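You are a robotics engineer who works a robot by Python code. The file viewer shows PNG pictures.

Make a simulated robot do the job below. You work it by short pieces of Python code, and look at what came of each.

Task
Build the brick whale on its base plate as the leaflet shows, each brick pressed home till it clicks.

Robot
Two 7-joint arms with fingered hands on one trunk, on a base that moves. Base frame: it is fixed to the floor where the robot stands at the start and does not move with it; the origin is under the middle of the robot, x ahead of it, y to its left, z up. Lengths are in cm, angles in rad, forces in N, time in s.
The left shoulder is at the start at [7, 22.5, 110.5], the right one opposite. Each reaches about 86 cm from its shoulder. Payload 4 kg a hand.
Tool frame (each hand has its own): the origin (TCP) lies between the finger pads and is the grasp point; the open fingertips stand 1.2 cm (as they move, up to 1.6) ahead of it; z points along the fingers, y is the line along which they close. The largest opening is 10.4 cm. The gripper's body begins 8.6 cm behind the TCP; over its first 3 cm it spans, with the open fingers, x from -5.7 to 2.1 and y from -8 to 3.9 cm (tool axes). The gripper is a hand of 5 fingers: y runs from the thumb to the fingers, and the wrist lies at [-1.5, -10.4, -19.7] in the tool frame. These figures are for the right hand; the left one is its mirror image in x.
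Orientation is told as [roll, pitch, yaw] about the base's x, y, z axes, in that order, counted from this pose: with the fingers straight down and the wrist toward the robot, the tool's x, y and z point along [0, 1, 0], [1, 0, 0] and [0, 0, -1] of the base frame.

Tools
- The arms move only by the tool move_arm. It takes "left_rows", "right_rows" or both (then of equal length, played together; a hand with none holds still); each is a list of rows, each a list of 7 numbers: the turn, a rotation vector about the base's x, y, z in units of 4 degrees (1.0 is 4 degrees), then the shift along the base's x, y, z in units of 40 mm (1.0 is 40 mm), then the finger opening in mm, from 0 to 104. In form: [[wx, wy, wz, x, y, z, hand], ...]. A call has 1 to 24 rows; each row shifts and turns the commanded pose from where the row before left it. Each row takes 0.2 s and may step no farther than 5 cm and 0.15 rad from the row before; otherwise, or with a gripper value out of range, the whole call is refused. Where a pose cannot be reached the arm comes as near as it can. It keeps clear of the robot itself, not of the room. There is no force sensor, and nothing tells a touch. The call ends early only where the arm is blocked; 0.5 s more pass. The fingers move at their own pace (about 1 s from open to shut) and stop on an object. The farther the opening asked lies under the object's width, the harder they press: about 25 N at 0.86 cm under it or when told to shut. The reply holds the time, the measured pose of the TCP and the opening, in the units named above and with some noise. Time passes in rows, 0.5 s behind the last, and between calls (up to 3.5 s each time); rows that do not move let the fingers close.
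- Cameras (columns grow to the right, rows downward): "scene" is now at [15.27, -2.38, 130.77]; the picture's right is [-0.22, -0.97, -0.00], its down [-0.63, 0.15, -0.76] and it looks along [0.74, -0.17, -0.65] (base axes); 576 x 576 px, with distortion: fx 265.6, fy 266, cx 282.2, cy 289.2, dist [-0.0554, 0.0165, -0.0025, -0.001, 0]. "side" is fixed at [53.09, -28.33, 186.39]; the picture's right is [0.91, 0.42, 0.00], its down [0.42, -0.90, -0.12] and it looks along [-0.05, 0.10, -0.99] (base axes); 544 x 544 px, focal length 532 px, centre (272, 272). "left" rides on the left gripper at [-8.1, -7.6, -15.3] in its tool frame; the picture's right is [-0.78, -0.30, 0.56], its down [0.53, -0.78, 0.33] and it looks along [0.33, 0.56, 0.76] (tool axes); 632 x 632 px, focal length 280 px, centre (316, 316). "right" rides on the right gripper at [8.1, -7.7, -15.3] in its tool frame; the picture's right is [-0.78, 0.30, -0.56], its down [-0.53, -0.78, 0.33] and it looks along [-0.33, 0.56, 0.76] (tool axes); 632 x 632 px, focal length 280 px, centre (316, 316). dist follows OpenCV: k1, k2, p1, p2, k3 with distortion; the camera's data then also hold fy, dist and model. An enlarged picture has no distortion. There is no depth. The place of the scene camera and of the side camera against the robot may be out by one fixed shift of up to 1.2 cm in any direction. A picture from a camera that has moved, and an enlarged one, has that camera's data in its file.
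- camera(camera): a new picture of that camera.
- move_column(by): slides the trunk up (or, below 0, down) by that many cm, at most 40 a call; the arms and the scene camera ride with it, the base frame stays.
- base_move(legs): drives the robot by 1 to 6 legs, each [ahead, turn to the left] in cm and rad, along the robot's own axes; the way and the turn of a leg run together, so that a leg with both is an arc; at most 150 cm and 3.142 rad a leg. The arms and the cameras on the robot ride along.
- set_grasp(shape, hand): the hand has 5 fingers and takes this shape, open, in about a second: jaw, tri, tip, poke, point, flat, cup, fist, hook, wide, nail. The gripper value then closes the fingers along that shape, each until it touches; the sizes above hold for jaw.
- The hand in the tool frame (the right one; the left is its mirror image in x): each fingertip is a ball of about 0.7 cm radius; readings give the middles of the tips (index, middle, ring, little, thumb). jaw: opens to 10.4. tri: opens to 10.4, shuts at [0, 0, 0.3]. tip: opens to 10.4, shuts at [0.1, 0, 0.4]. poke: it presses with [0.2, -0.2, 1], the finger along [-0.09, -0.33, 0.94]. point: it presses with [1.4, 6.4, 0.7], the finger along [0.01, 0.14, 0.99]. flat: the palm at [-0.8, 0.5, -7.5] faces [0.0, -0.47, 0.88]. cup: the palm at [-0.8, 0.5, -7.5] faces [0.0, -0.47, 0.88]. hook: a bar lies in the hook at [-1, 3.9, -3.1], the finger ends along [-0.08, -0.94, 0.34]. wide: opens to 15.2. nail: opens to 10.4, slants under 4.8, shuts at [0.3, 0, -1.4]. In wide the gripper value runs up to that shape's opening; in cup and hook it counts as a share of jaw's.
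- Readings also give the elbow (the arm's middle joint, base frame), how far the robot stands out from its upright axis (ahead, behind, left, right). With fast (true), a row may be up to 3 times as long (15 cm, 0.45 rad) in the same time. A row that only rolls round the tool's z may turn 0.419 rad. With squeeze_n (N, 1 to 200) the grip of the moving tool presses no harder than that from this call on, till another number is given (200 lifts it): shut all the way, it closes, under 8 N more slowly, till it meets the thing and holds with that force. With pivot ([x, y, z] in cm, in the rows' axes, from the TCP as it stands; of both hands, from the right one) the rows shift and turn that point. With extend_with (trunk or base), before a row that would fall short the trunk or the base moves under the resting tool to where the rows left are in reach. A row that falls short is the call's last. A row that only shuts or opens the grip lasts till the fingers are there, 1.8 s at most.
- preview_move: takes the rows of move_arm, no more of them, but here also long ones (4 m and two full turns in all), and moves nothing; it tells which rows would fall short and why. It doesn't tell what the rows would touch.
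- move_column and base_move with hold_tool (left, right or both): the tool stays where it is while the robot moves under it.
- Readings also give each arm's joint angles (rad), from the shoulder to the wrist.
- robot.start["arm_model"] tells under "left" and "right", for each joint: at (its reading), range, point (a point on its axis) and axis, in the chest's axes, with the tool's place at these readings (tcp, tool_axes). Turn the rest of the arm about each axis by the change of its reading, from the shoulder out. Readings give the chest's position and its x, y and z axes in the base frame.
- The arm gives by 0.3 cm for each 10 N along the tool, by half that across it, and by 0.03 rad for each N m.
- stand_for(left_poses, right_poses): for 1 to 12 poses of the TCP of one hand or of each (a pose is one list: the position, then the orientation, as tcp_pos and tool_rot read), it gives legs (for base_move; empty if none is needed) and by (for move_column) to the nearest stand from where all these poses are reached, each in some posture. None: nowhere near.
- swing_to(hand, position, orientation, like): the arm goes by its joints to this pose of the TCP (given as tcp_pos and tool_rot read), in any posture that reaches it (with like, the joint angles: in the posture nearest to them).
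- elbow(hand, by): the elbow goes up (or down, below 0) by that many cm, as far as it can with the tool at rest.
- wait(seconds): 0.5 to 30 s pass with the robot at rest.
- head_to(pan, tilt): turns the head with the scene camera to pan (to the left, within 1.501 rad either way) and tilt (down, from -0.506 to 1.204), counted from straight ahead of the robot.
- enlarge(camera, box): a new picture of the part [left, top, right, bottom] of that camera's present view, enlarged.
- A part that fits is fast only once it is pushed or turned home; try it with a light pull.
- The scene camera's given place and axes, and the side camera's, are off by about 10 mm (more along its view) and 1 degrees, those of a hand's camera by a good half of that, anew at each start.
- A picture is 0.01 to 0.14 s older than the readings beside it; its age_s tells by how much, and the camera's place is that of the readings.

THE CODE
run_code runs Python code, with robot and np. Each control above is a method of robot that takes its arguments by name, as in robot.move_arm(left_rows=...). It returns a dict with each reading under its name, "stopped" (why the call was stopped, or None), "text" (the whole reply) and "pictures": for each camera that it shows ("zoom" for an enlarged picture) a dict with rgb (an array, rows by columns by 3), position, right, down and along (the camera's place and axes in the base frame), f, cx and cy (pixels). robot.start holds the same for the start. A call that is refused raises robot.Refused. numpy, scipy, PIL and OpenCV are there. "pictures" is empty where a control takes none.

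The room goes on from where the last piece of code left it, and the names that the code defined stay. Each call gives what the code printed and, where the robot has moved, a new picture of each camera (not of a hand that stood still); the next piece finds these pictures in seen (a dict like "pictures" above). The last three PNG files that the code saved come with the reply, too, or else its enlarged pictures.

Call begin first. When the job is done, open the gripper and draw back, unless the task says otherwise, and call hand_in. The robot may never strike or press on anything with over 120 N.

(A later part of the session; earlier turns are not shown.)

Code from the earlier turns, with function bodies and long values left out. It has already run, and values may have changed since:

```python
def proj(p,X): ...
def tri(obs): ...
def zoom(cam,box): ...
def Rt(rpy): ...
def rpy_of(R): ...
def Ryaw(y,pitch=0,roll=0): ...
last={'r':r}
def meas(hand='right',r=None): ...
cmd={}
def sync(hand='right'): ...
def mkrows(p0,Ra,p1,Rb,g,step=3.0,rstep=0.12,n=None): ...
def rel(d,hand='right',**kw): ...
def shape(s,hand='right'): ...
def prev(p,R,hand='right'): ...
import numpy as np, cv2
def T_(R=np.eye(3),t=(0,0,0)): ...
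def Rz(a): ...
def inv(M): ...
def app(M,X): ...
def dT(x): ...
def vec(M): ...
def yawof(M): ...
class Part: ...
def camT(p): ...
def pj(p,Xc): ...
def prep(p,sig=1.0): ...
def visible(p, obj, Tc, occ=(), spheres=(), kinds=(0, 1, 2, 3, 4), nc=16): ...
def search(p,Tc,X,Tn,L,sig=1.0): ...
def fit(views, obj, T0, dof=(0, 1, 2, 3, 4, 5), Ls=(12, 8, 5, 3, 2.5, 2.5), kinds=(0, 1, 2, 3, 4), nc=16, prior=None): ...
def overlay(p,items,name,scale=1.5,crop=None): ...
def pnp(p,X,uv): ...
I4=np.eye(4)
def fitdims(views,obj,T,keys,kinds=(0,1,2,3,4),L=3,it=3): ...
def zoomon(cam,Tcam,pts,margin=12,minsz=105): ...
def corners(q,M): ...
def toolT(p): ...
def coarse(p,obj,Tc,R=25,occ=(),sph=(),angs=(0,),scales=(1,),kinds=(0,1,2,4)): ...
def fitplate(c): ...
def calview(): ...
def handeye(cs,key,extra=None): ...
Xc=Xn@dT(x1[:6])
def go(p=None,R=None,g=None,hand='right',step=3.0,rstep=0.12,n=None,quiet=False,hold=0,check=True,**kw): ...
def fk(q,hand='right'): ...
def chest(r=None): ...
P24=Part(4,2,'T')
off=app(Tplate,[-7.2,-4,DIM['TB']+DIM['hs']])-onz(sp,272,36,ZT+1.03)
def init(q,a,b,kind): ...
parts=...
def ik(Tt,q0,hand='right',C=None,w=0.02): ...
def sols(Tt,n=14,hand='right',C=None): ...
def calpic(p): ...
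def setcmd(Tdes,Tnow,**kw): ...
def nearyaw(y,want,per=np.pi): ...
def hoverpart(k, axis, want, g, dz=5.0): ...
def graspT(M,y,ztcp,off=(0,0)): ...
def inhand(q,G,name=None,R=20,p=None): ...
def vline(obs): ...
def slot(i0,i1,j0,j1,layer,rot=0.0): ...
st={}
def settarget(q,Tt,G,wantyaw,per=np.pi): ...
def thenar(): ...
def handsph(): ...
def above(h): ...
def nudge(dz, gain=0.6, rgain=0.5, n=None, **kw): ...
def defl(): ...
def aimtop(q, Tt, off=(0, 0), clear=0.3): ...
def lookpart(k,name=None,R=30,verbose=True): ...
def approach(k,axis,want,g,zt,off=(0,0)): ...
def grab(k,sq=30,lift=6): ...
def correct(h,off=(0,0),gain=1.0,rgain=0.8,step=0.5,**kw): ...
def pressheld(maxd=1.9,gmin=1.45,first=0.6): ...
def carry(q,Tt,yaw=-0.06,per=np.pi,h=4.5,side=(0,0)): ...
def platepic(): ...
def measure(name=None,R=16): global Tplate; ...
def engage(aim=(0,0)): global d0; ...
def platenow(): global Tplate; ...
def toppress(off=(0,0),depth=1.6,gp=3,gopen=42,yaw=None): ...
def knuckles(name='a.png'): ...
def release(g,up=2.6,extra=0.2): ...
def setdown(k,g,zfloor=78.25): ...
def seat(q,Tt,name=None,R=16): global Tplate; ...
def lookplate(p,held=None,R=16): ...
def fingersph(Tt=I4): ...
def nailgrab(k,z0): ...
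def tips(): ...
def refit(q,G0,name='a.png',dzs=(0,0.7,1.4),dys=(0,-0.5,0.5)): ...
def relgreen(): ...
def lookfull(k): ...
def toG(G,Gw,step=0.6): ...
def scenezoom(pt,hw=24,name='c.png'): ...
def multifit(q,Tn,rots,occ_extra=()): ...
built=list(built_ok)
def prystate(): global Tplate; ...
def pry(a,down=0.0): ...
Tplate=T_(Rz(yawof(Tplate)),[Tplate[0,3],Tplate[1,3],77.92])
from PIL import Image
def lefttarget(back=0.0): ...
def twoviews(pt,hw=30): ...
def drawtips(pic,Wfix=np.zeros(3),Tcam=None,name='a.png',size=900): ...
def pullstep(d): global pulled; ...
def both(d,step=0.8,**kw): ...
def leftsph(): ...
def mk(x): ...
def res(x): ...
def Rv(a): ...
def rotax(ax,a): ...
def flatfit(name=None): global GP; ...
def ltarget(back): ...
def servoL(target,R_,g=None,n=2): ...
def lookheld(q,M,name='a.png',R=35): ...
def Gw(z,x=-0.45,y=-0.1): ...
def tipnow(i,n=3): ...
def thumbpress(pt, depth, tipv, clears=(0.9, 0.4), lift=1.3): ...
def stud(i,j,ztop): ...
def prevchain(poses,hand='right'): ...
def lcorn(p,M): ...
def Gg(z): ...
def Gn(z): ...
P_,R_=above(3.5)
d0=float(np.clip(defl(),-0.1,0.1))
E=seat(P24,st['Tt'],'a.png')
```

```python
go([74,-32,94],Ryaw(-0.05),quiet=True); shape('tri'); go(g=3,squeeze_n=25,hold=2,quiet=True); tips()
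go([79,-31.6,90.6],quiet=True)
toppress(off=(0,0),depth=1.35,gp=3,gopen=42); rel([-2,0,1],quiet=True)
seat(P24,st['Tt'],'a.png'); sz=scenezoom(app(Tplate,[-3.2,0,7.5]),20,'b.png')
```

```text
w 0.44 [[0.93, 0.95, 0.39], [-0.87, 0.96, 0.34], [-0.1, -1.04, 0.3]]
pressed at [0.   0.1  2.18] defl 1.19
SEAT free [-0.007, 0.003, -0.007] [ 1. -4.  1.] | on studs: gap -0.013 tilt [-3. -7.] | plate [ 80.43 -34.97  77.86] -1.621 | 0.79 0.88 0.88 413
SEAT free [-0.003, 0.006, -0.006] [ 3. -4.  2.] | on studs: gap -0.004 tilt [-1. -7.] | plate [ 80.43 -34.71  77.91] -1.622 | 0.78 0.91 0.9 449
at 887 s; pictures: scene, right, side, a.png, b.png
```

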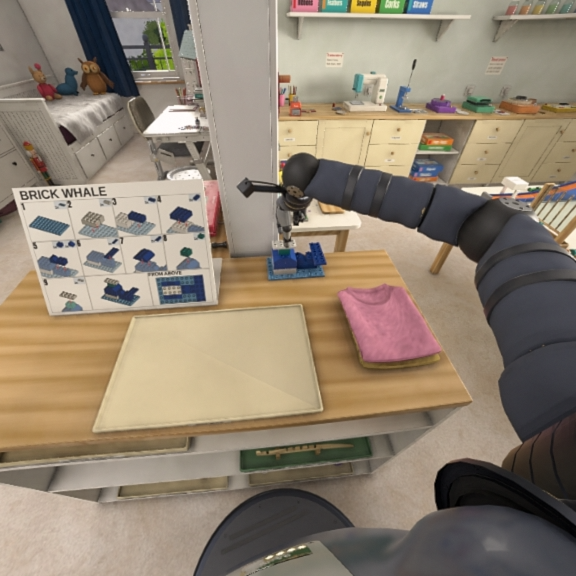

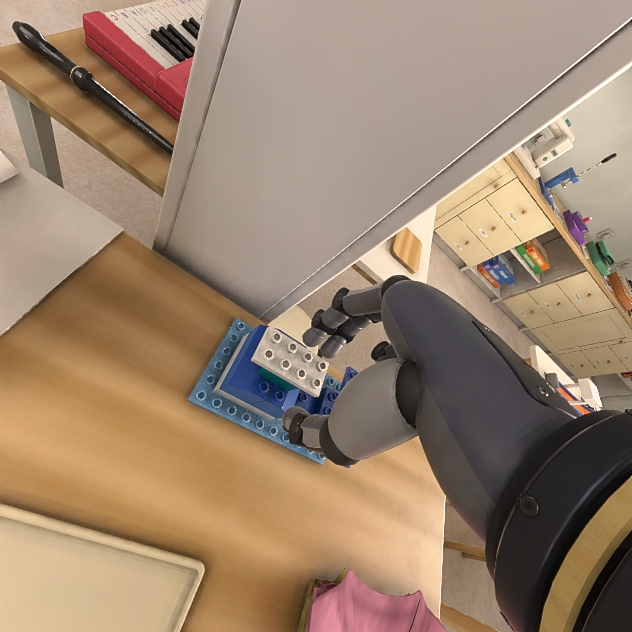

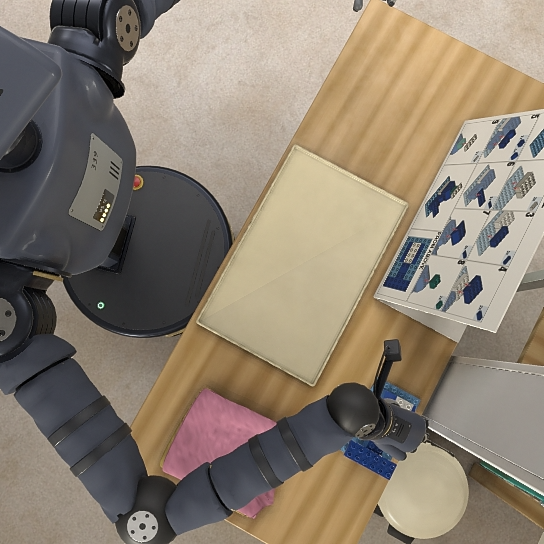

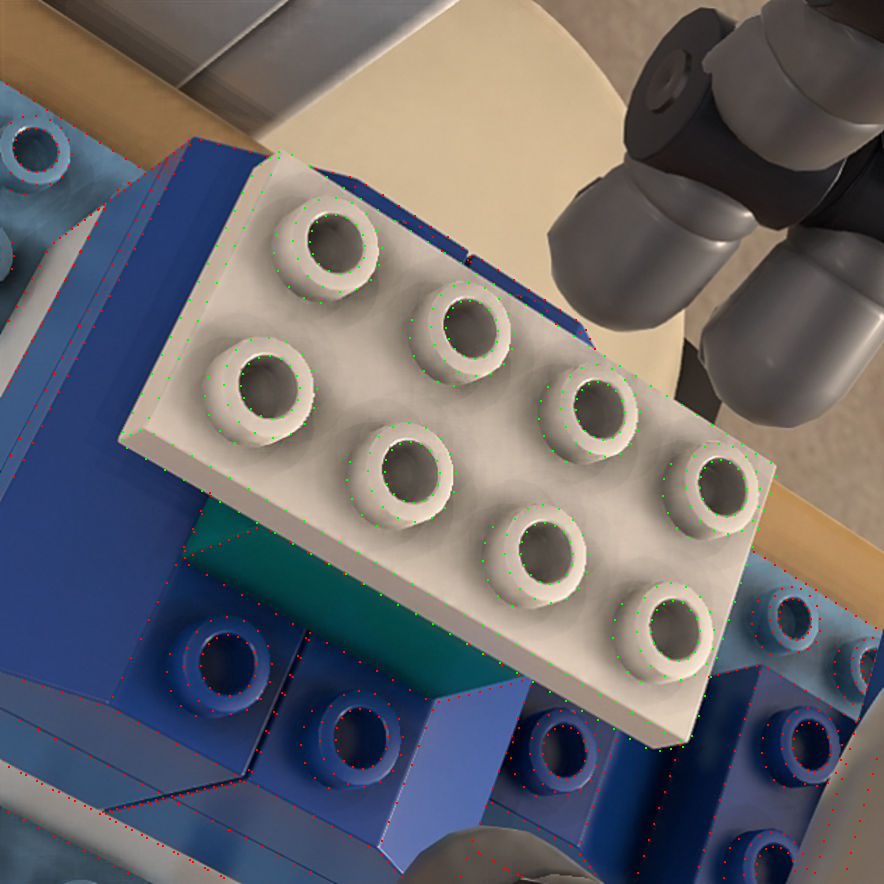

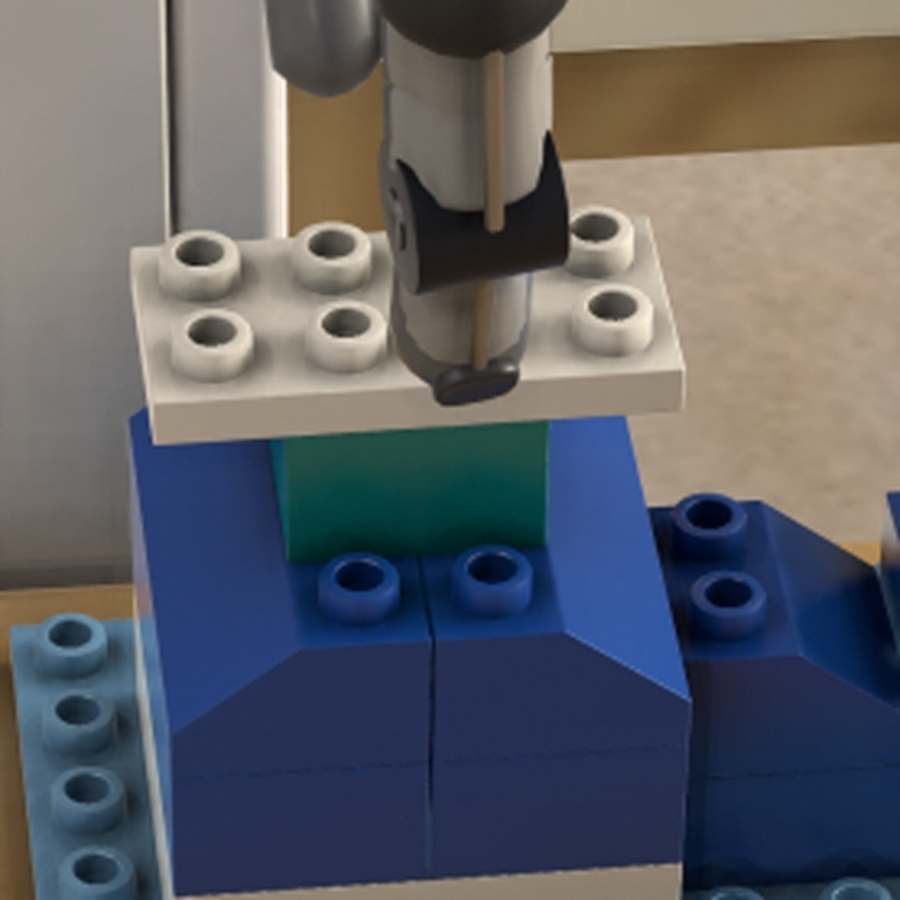

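```python
built.append((P24,st['Tt'])); del parts['w']
go([76,-34,92],Ryaw(-0.05),quiet=True); go([77,-44,88],Ryaw(-0.05),g=100,quiet=True)
def seatall():
    global Tplate
    W=inv(Xc); p=platepic(); Pt,i1=lookplate(p,None,16); Tp=toolT(p)@Pt; print(Tp[:3,3],yawof(Tp),i1)
    overlay(p,[(built,W@Pt,[],'red')],'a.png',scale=1.5)
    for k,(q,Tt) in enumerate(built):
        if k==0: continue
        p2=zoomon('right',Xc,corners(q,Pt@Tt),margin=8); occ=[(a,Pt@b) for n,(a,b) in enumerate(built) if n!=k]
        try:
            G3,i3=fit([(p2,W,occ,handsph())],[(q,I4)],Pt@Tt,dof=(2,3,4),Ls=(6,5,4,3,2.5))
            E3=inv(Pt@T_(t=Tt[:3,3]))@G3@inv(T_(Tt[:3,:3])); print(k,Tt[:3,3],'gap',round(E3[2,3],3),'tilt',np.round(1000*vec(E3)[3:5]),i3)
        except Exception as e: print(k,e)
seatall()
sz=scenezoom(app(Tplate,[0,0,3.5]),34,'b.png')
```

```text
[ 80.3  -34.83  77.98] -1.6234657349386474 {'n': 2509, 'inl': 0.86, 'rms': 0.42}
1 [-3.2   1.6   0.62] gap -0.507 tilt [-279.  -23.] {'n': 9, 'inl': 0.89, 'rms': 0.3}
2 [-3.2  -1.6   0.62] gap 0.062 tilt [-3. -2.] {'n': 100, 'inl': 0.92, 'rms': 0.37}
3 [3.2  0.   0.62] gap 0.032 tilt [9. 6.] {'n': 61, 'inl': 0.97, 'rms': 0.19}
4 [-1.6   0.    2.54] gap 0.113 tilt [14. -2.] {'n': 101, 'inl': 0.89, 'rms': 0.34}
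5 [-4.8   0.    2.54] gap 0.118 tilt [14.  6.] {'n': 50, 'inl': 0.8, 'rms': 0.31}
6 [1.6  0.   2.54] gap -0.042 tilt [-10.   1.] {'n': 180, 'inl': 0.77, 'rms': 0.49}
7 [4.8  0.   2.54] gap -0.041 tilt [-6.  1.] {'n': 132, 'inl': 0.84, 'rms': 0.44}
8 [6.4  0.   4.46] gap 0.001 tilt [-3.  6.] {'n': 647, 'inl': 0.89, 'rms': 0.38}
9 [-1.6   0.    4.46] gap -0.021 tilt [-0. -3.] {'n': 167, 'inl': 0.68, 'rms': 0.52}
10 [-4.8   0.    4.46] gap 0.047 tilt [5. 2.] {'n': 113, 'inl': 0.82, 'rms': 0.47}
11 [-3.2   0.    6.38] gap 0.048 tilt [ 4. -1.] {'n': 52, 'inl': 0.67, 'rms': 0.25}
12 [-3.2  0.   8.3] gap 0.005 tilt [ 4. -4.] {'n': 450, 'inl': 0.9, 'rms': 0.36}
at 889 s; pictures: scene, right, side, a.png, b.png
```

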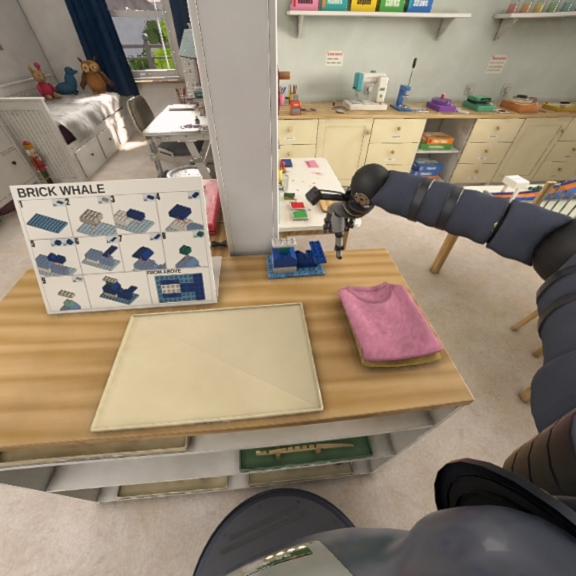

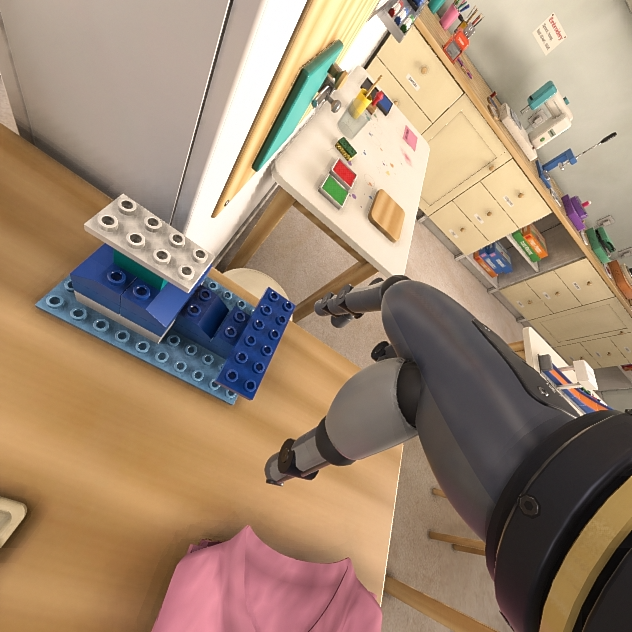

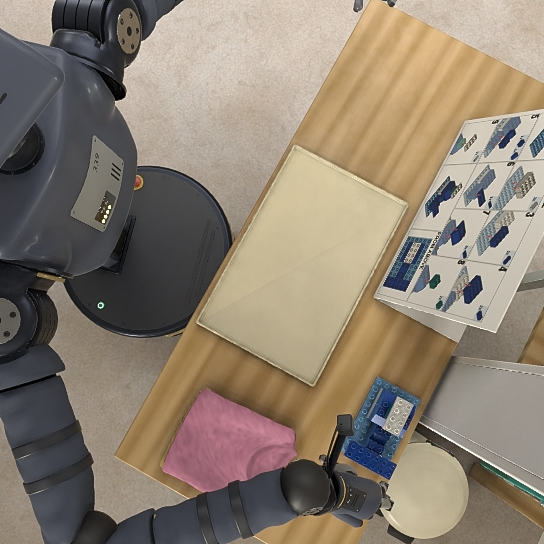

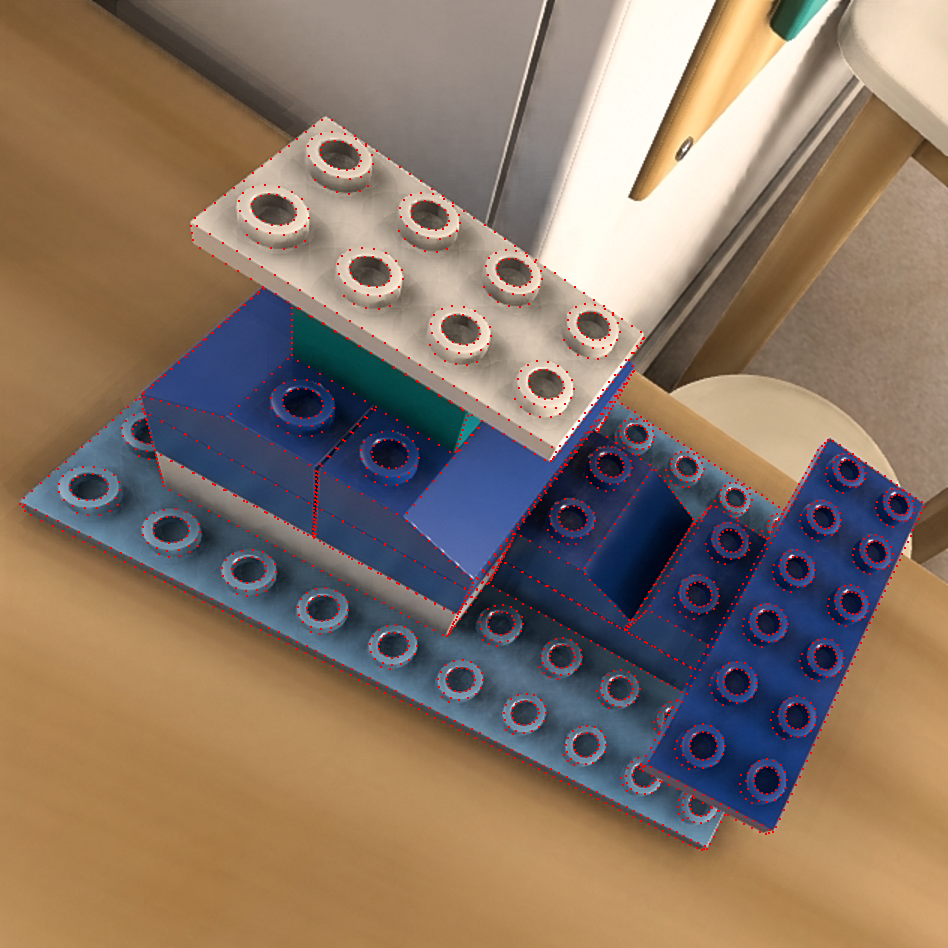

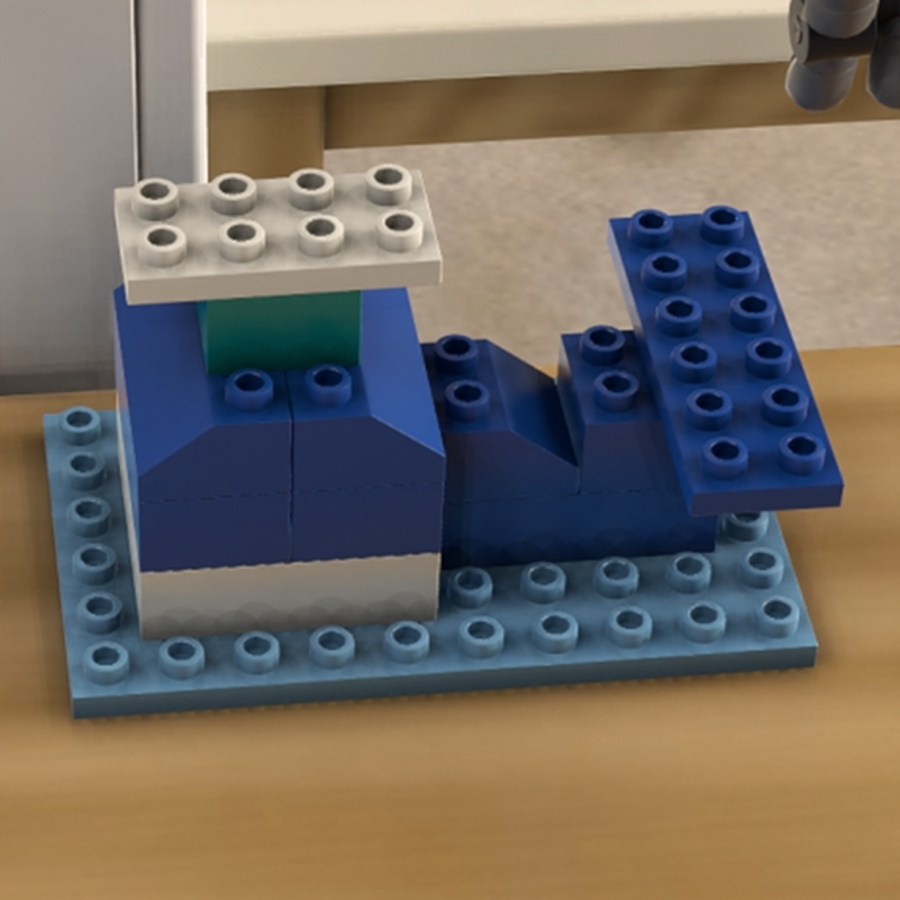

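```python
go([72,-44,90],g=30,quiet=True)
go([71,-44,87.5],Ryaw(0.0,pitch=-0.65),rstep=0.08); print(cmd['right']['R'][:,2],last['r']['right_elbow'])
mp,mR=meas(); Tc=T_(mR,mp)@Xc
def rollsave(p,name):
    im=Image.fromarray(p['rgb']).resize((1000,1000),Image.BICUBIC); ang=np.degrees(np.arctan2(-p['right'][2],-p['down'][2]))
    im.rotate(-ang,Image.BICUBIC).save(name)
box=lambda x0,x1,z1: app(Tplate,[[x,y,z] for x in (x0,x1) for y in (-3.5,3.5) for z in (0,z1)])
rollsave(zoomon('right',Tc,box(-7.5,0.8,9.5),margin=6),'a.png'); rollsave(zoomon('right',Tc,box(-0.5,8.2,5.5),margin=6),'b.png')
```

```text
right cmd [ 71.  -44.   87.5] err [-0.01 -0.2   0.01] rerr [ 1. -1. -0.] w 2.93
[ 0.61  0.   -0.8 ] [34.28, -70.66, 106.2]
at 892 s; pictures: scene, right, side, a.png, b.png
```

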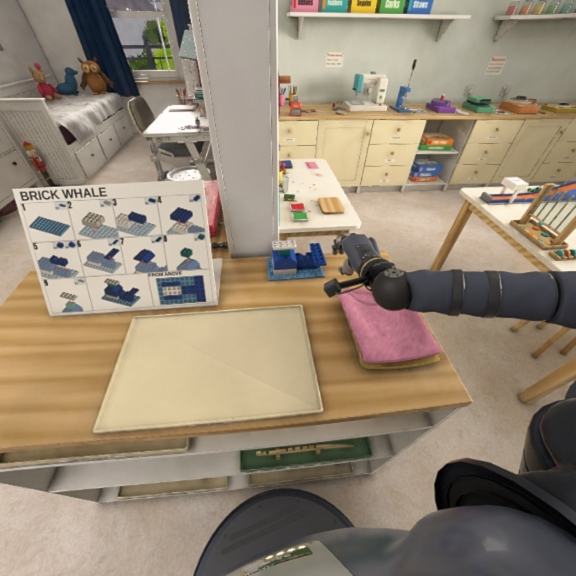

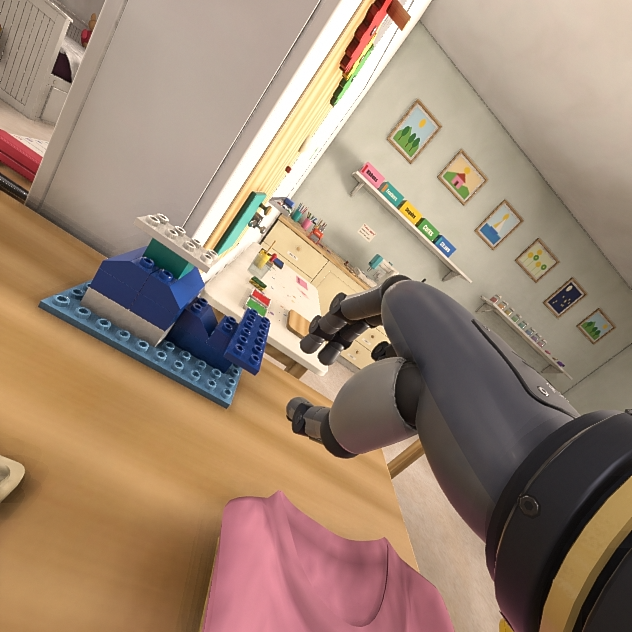

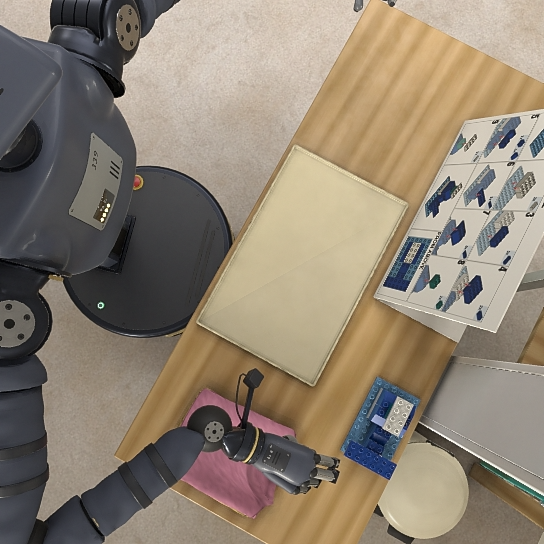

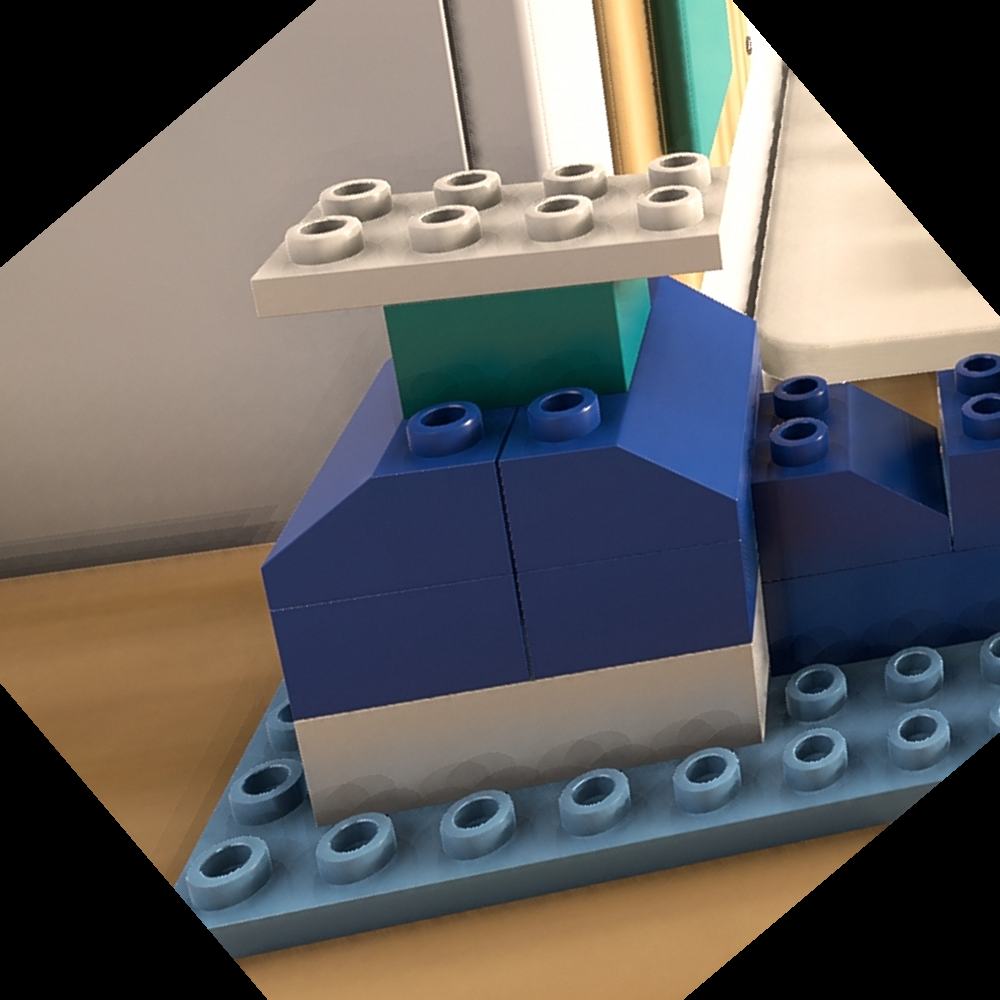

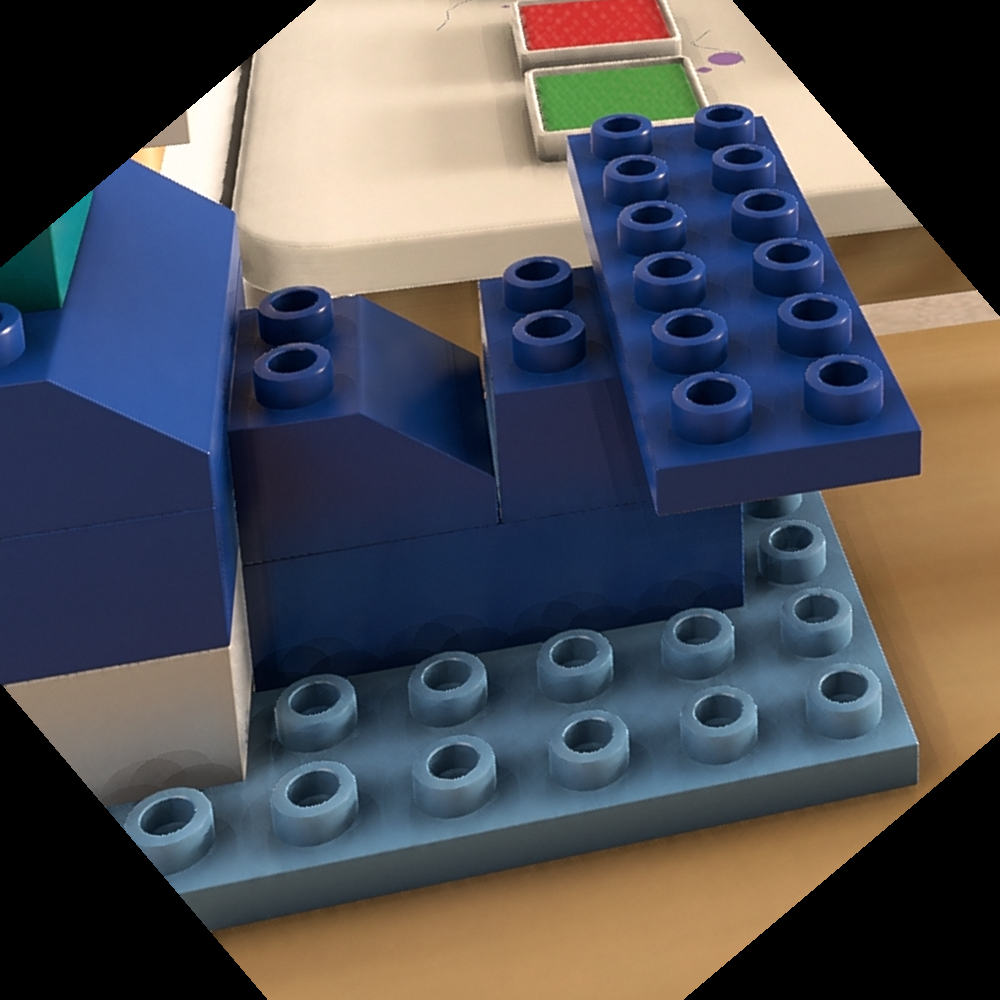

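```python
go([66,-45,96],Ryaw(0.1),quiet=True); go([54,-52,104],Ryaw(0.1),g=104); go(g=104,hand='left',hold=3)
last['r']=robot.wait(seconds=2)
sp=robot.camera(camera='side')['pictures']['side']
Image.fromarray(np.hstack([robot.start['pictures']['side']['rgb'],sp['rgb']])).resize((1632,816),Image.BICUBIC).save('a.png')
uv=proj(sp,app(Tplate,[0,0,4])-off)[0]; z=zoom('side',[uv[0]-58,uv[1]-58,uv[0]+58,uv[1]+58]); Image.fromarray(z['rgb']).resize((900,900),Image.BICUBIC).rotate(115,Image.BICUBIC).rotate(0).save('b.png')
sz=scenezoom(app(Tplate,[0,0,3.5]),36,'c.png'); print(last['r']['left_width'],last['r']['right_width'])
```

```text
right cmd [ 54. -52. 104.] err [ 0.04 -0.24  0.1 ] rerr [-5.  3. -2.] w 9.74
left cmd [ 46.  27. 106.] err [0.2  0.12 0.29] rerr [-0.  1. -1.] w 10.31
10.31 9.74
at 902 s; pictures: scene, right, left, side, a.png, b.png, c.png
```

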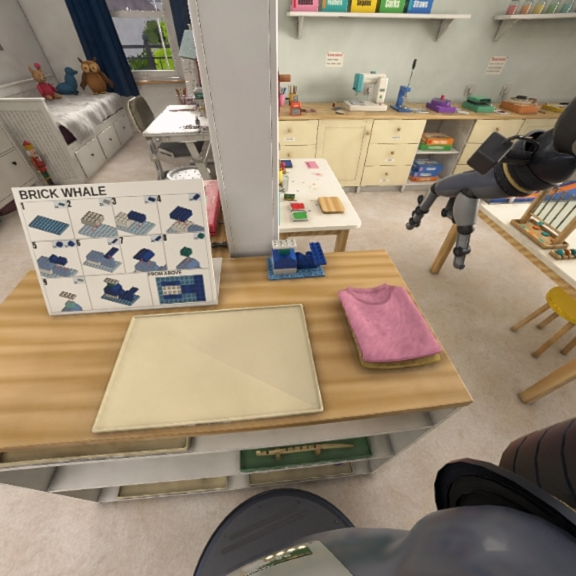

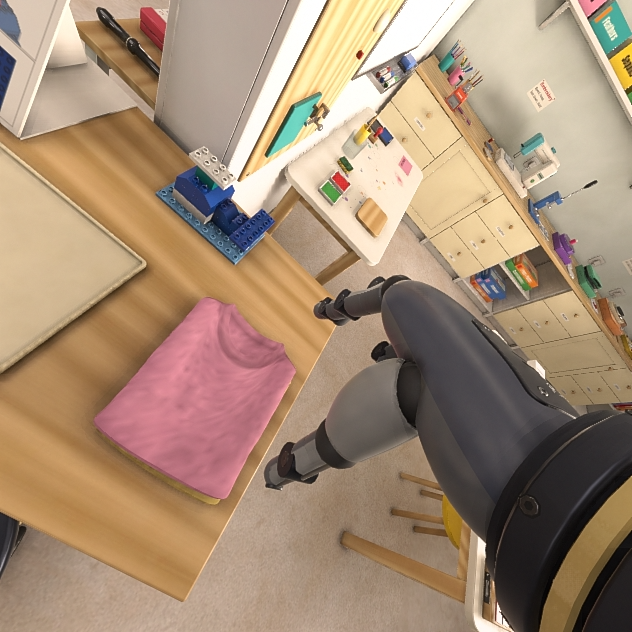

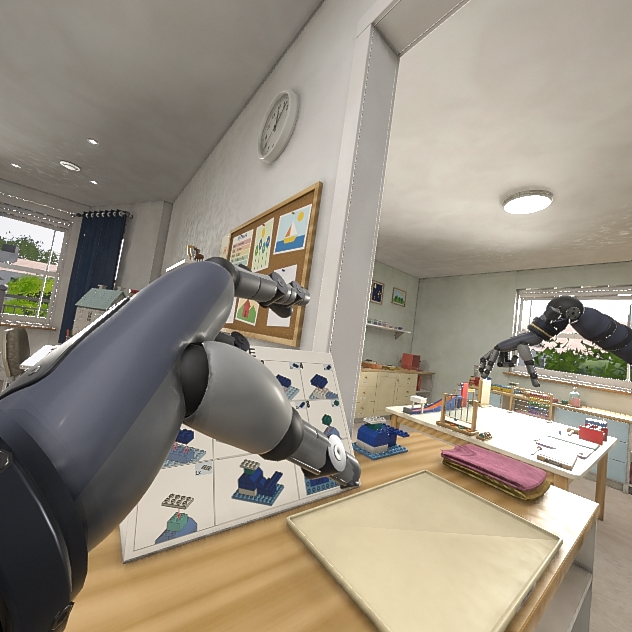

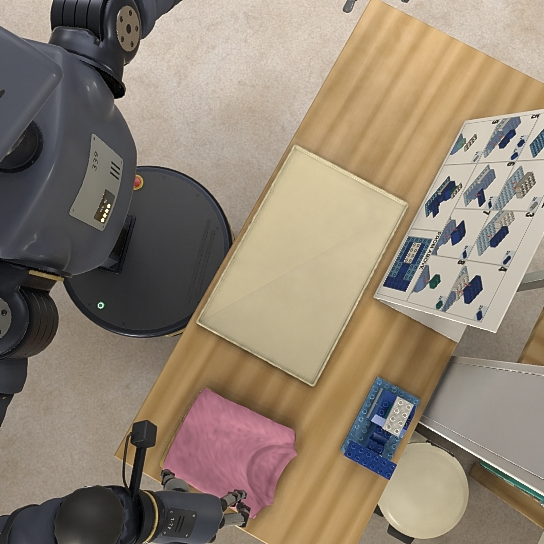

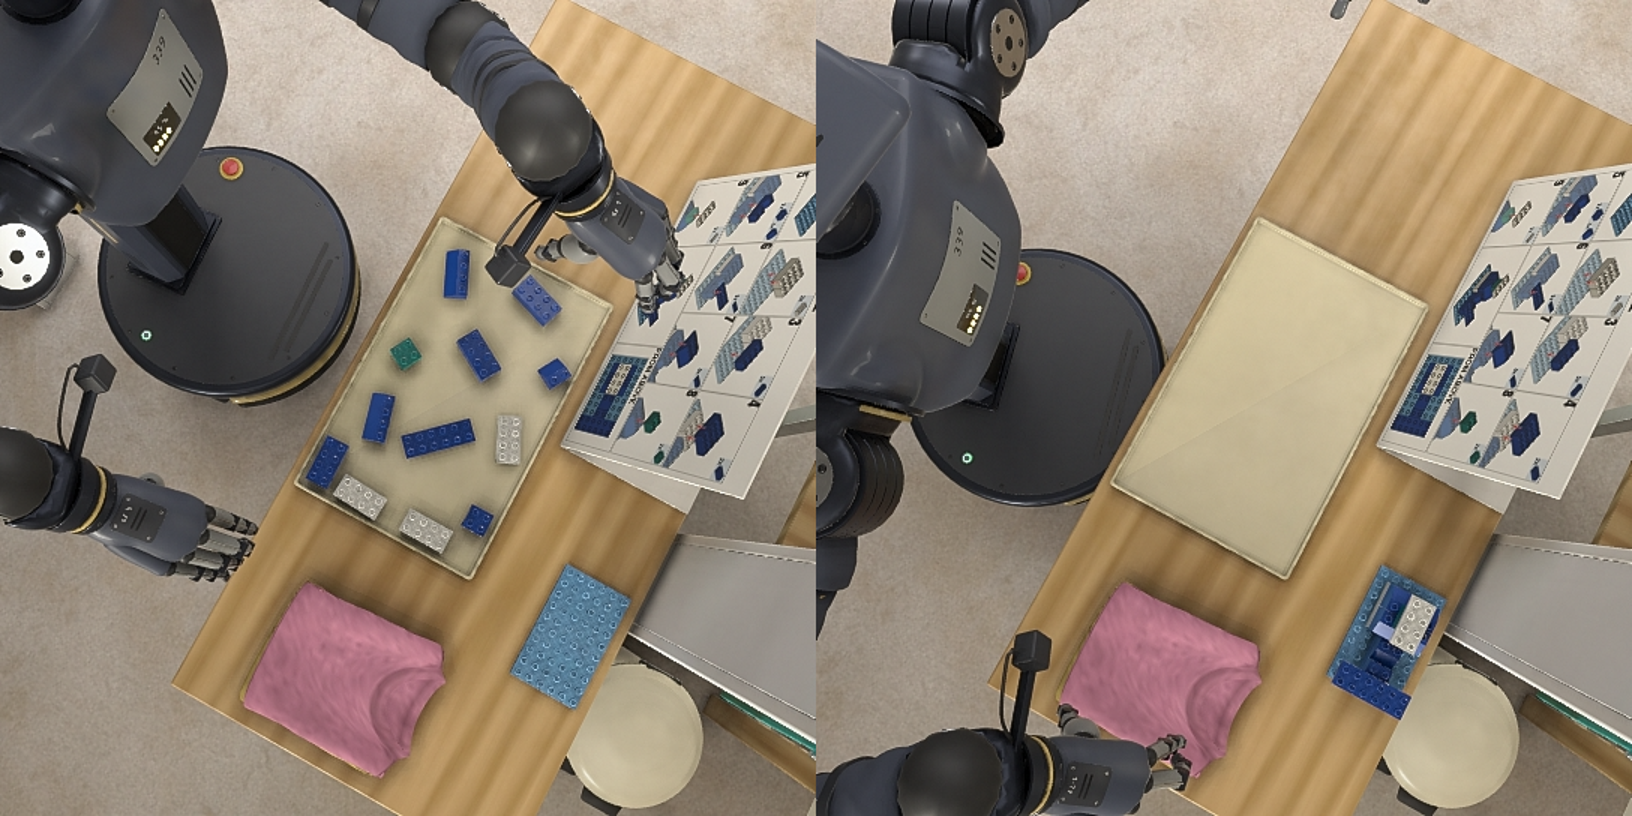

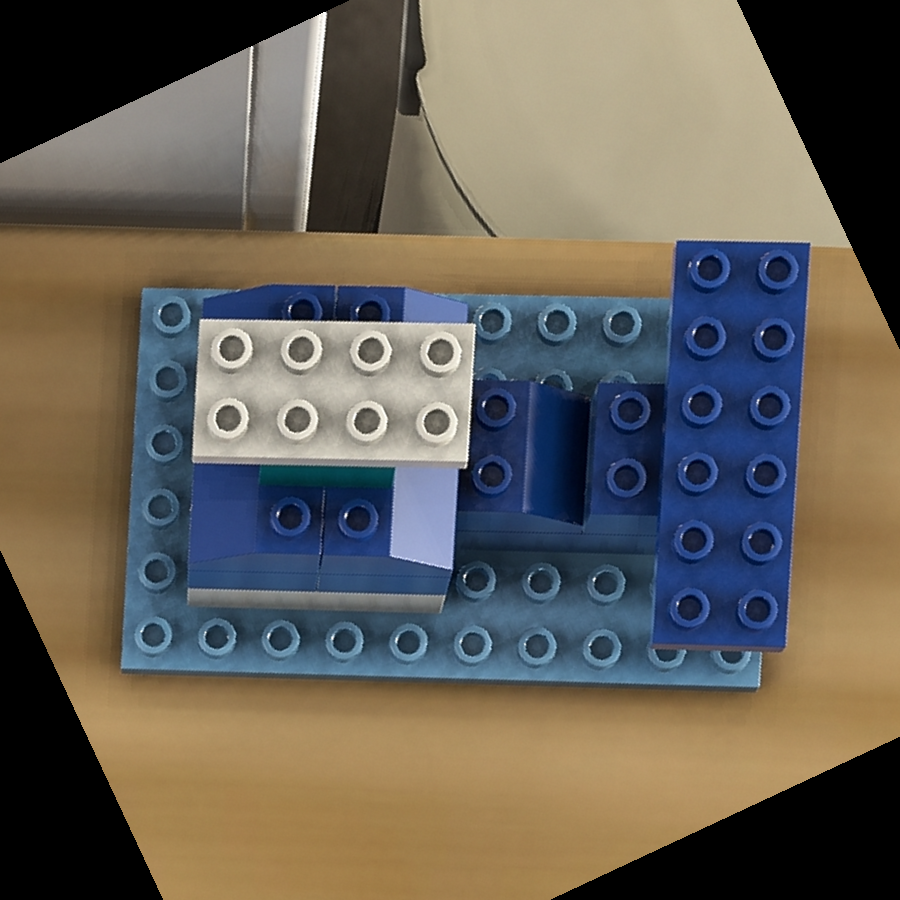

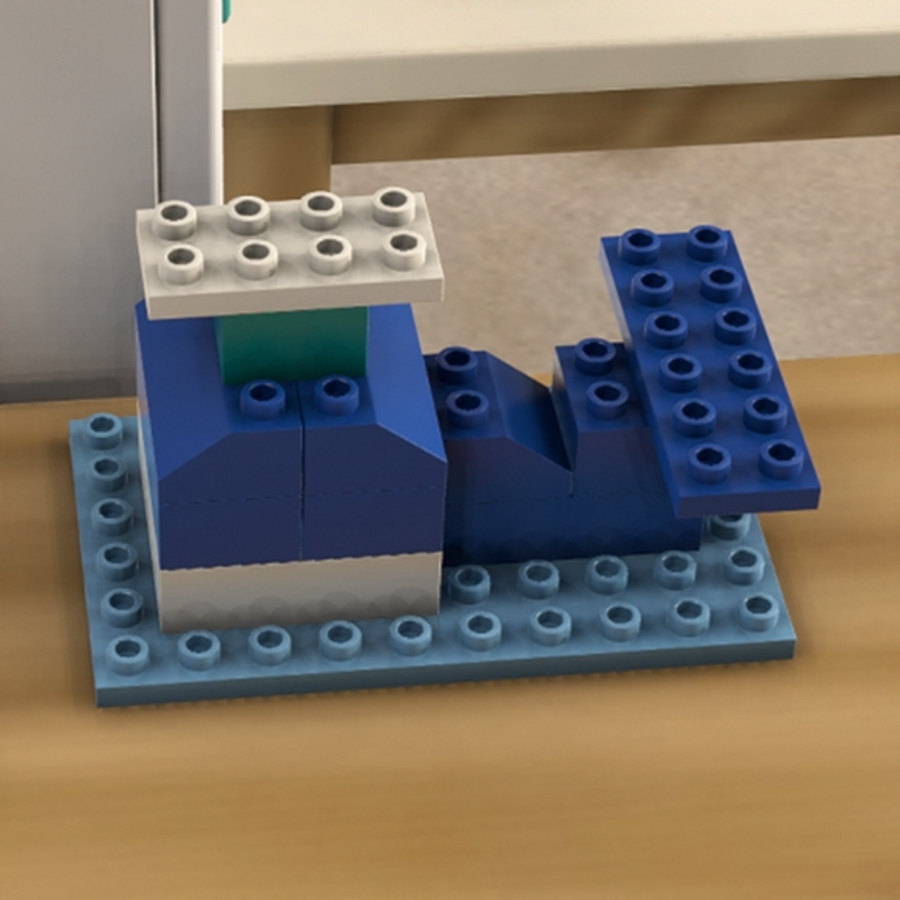

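Request:
hand_in()

```text
Handed in.
```

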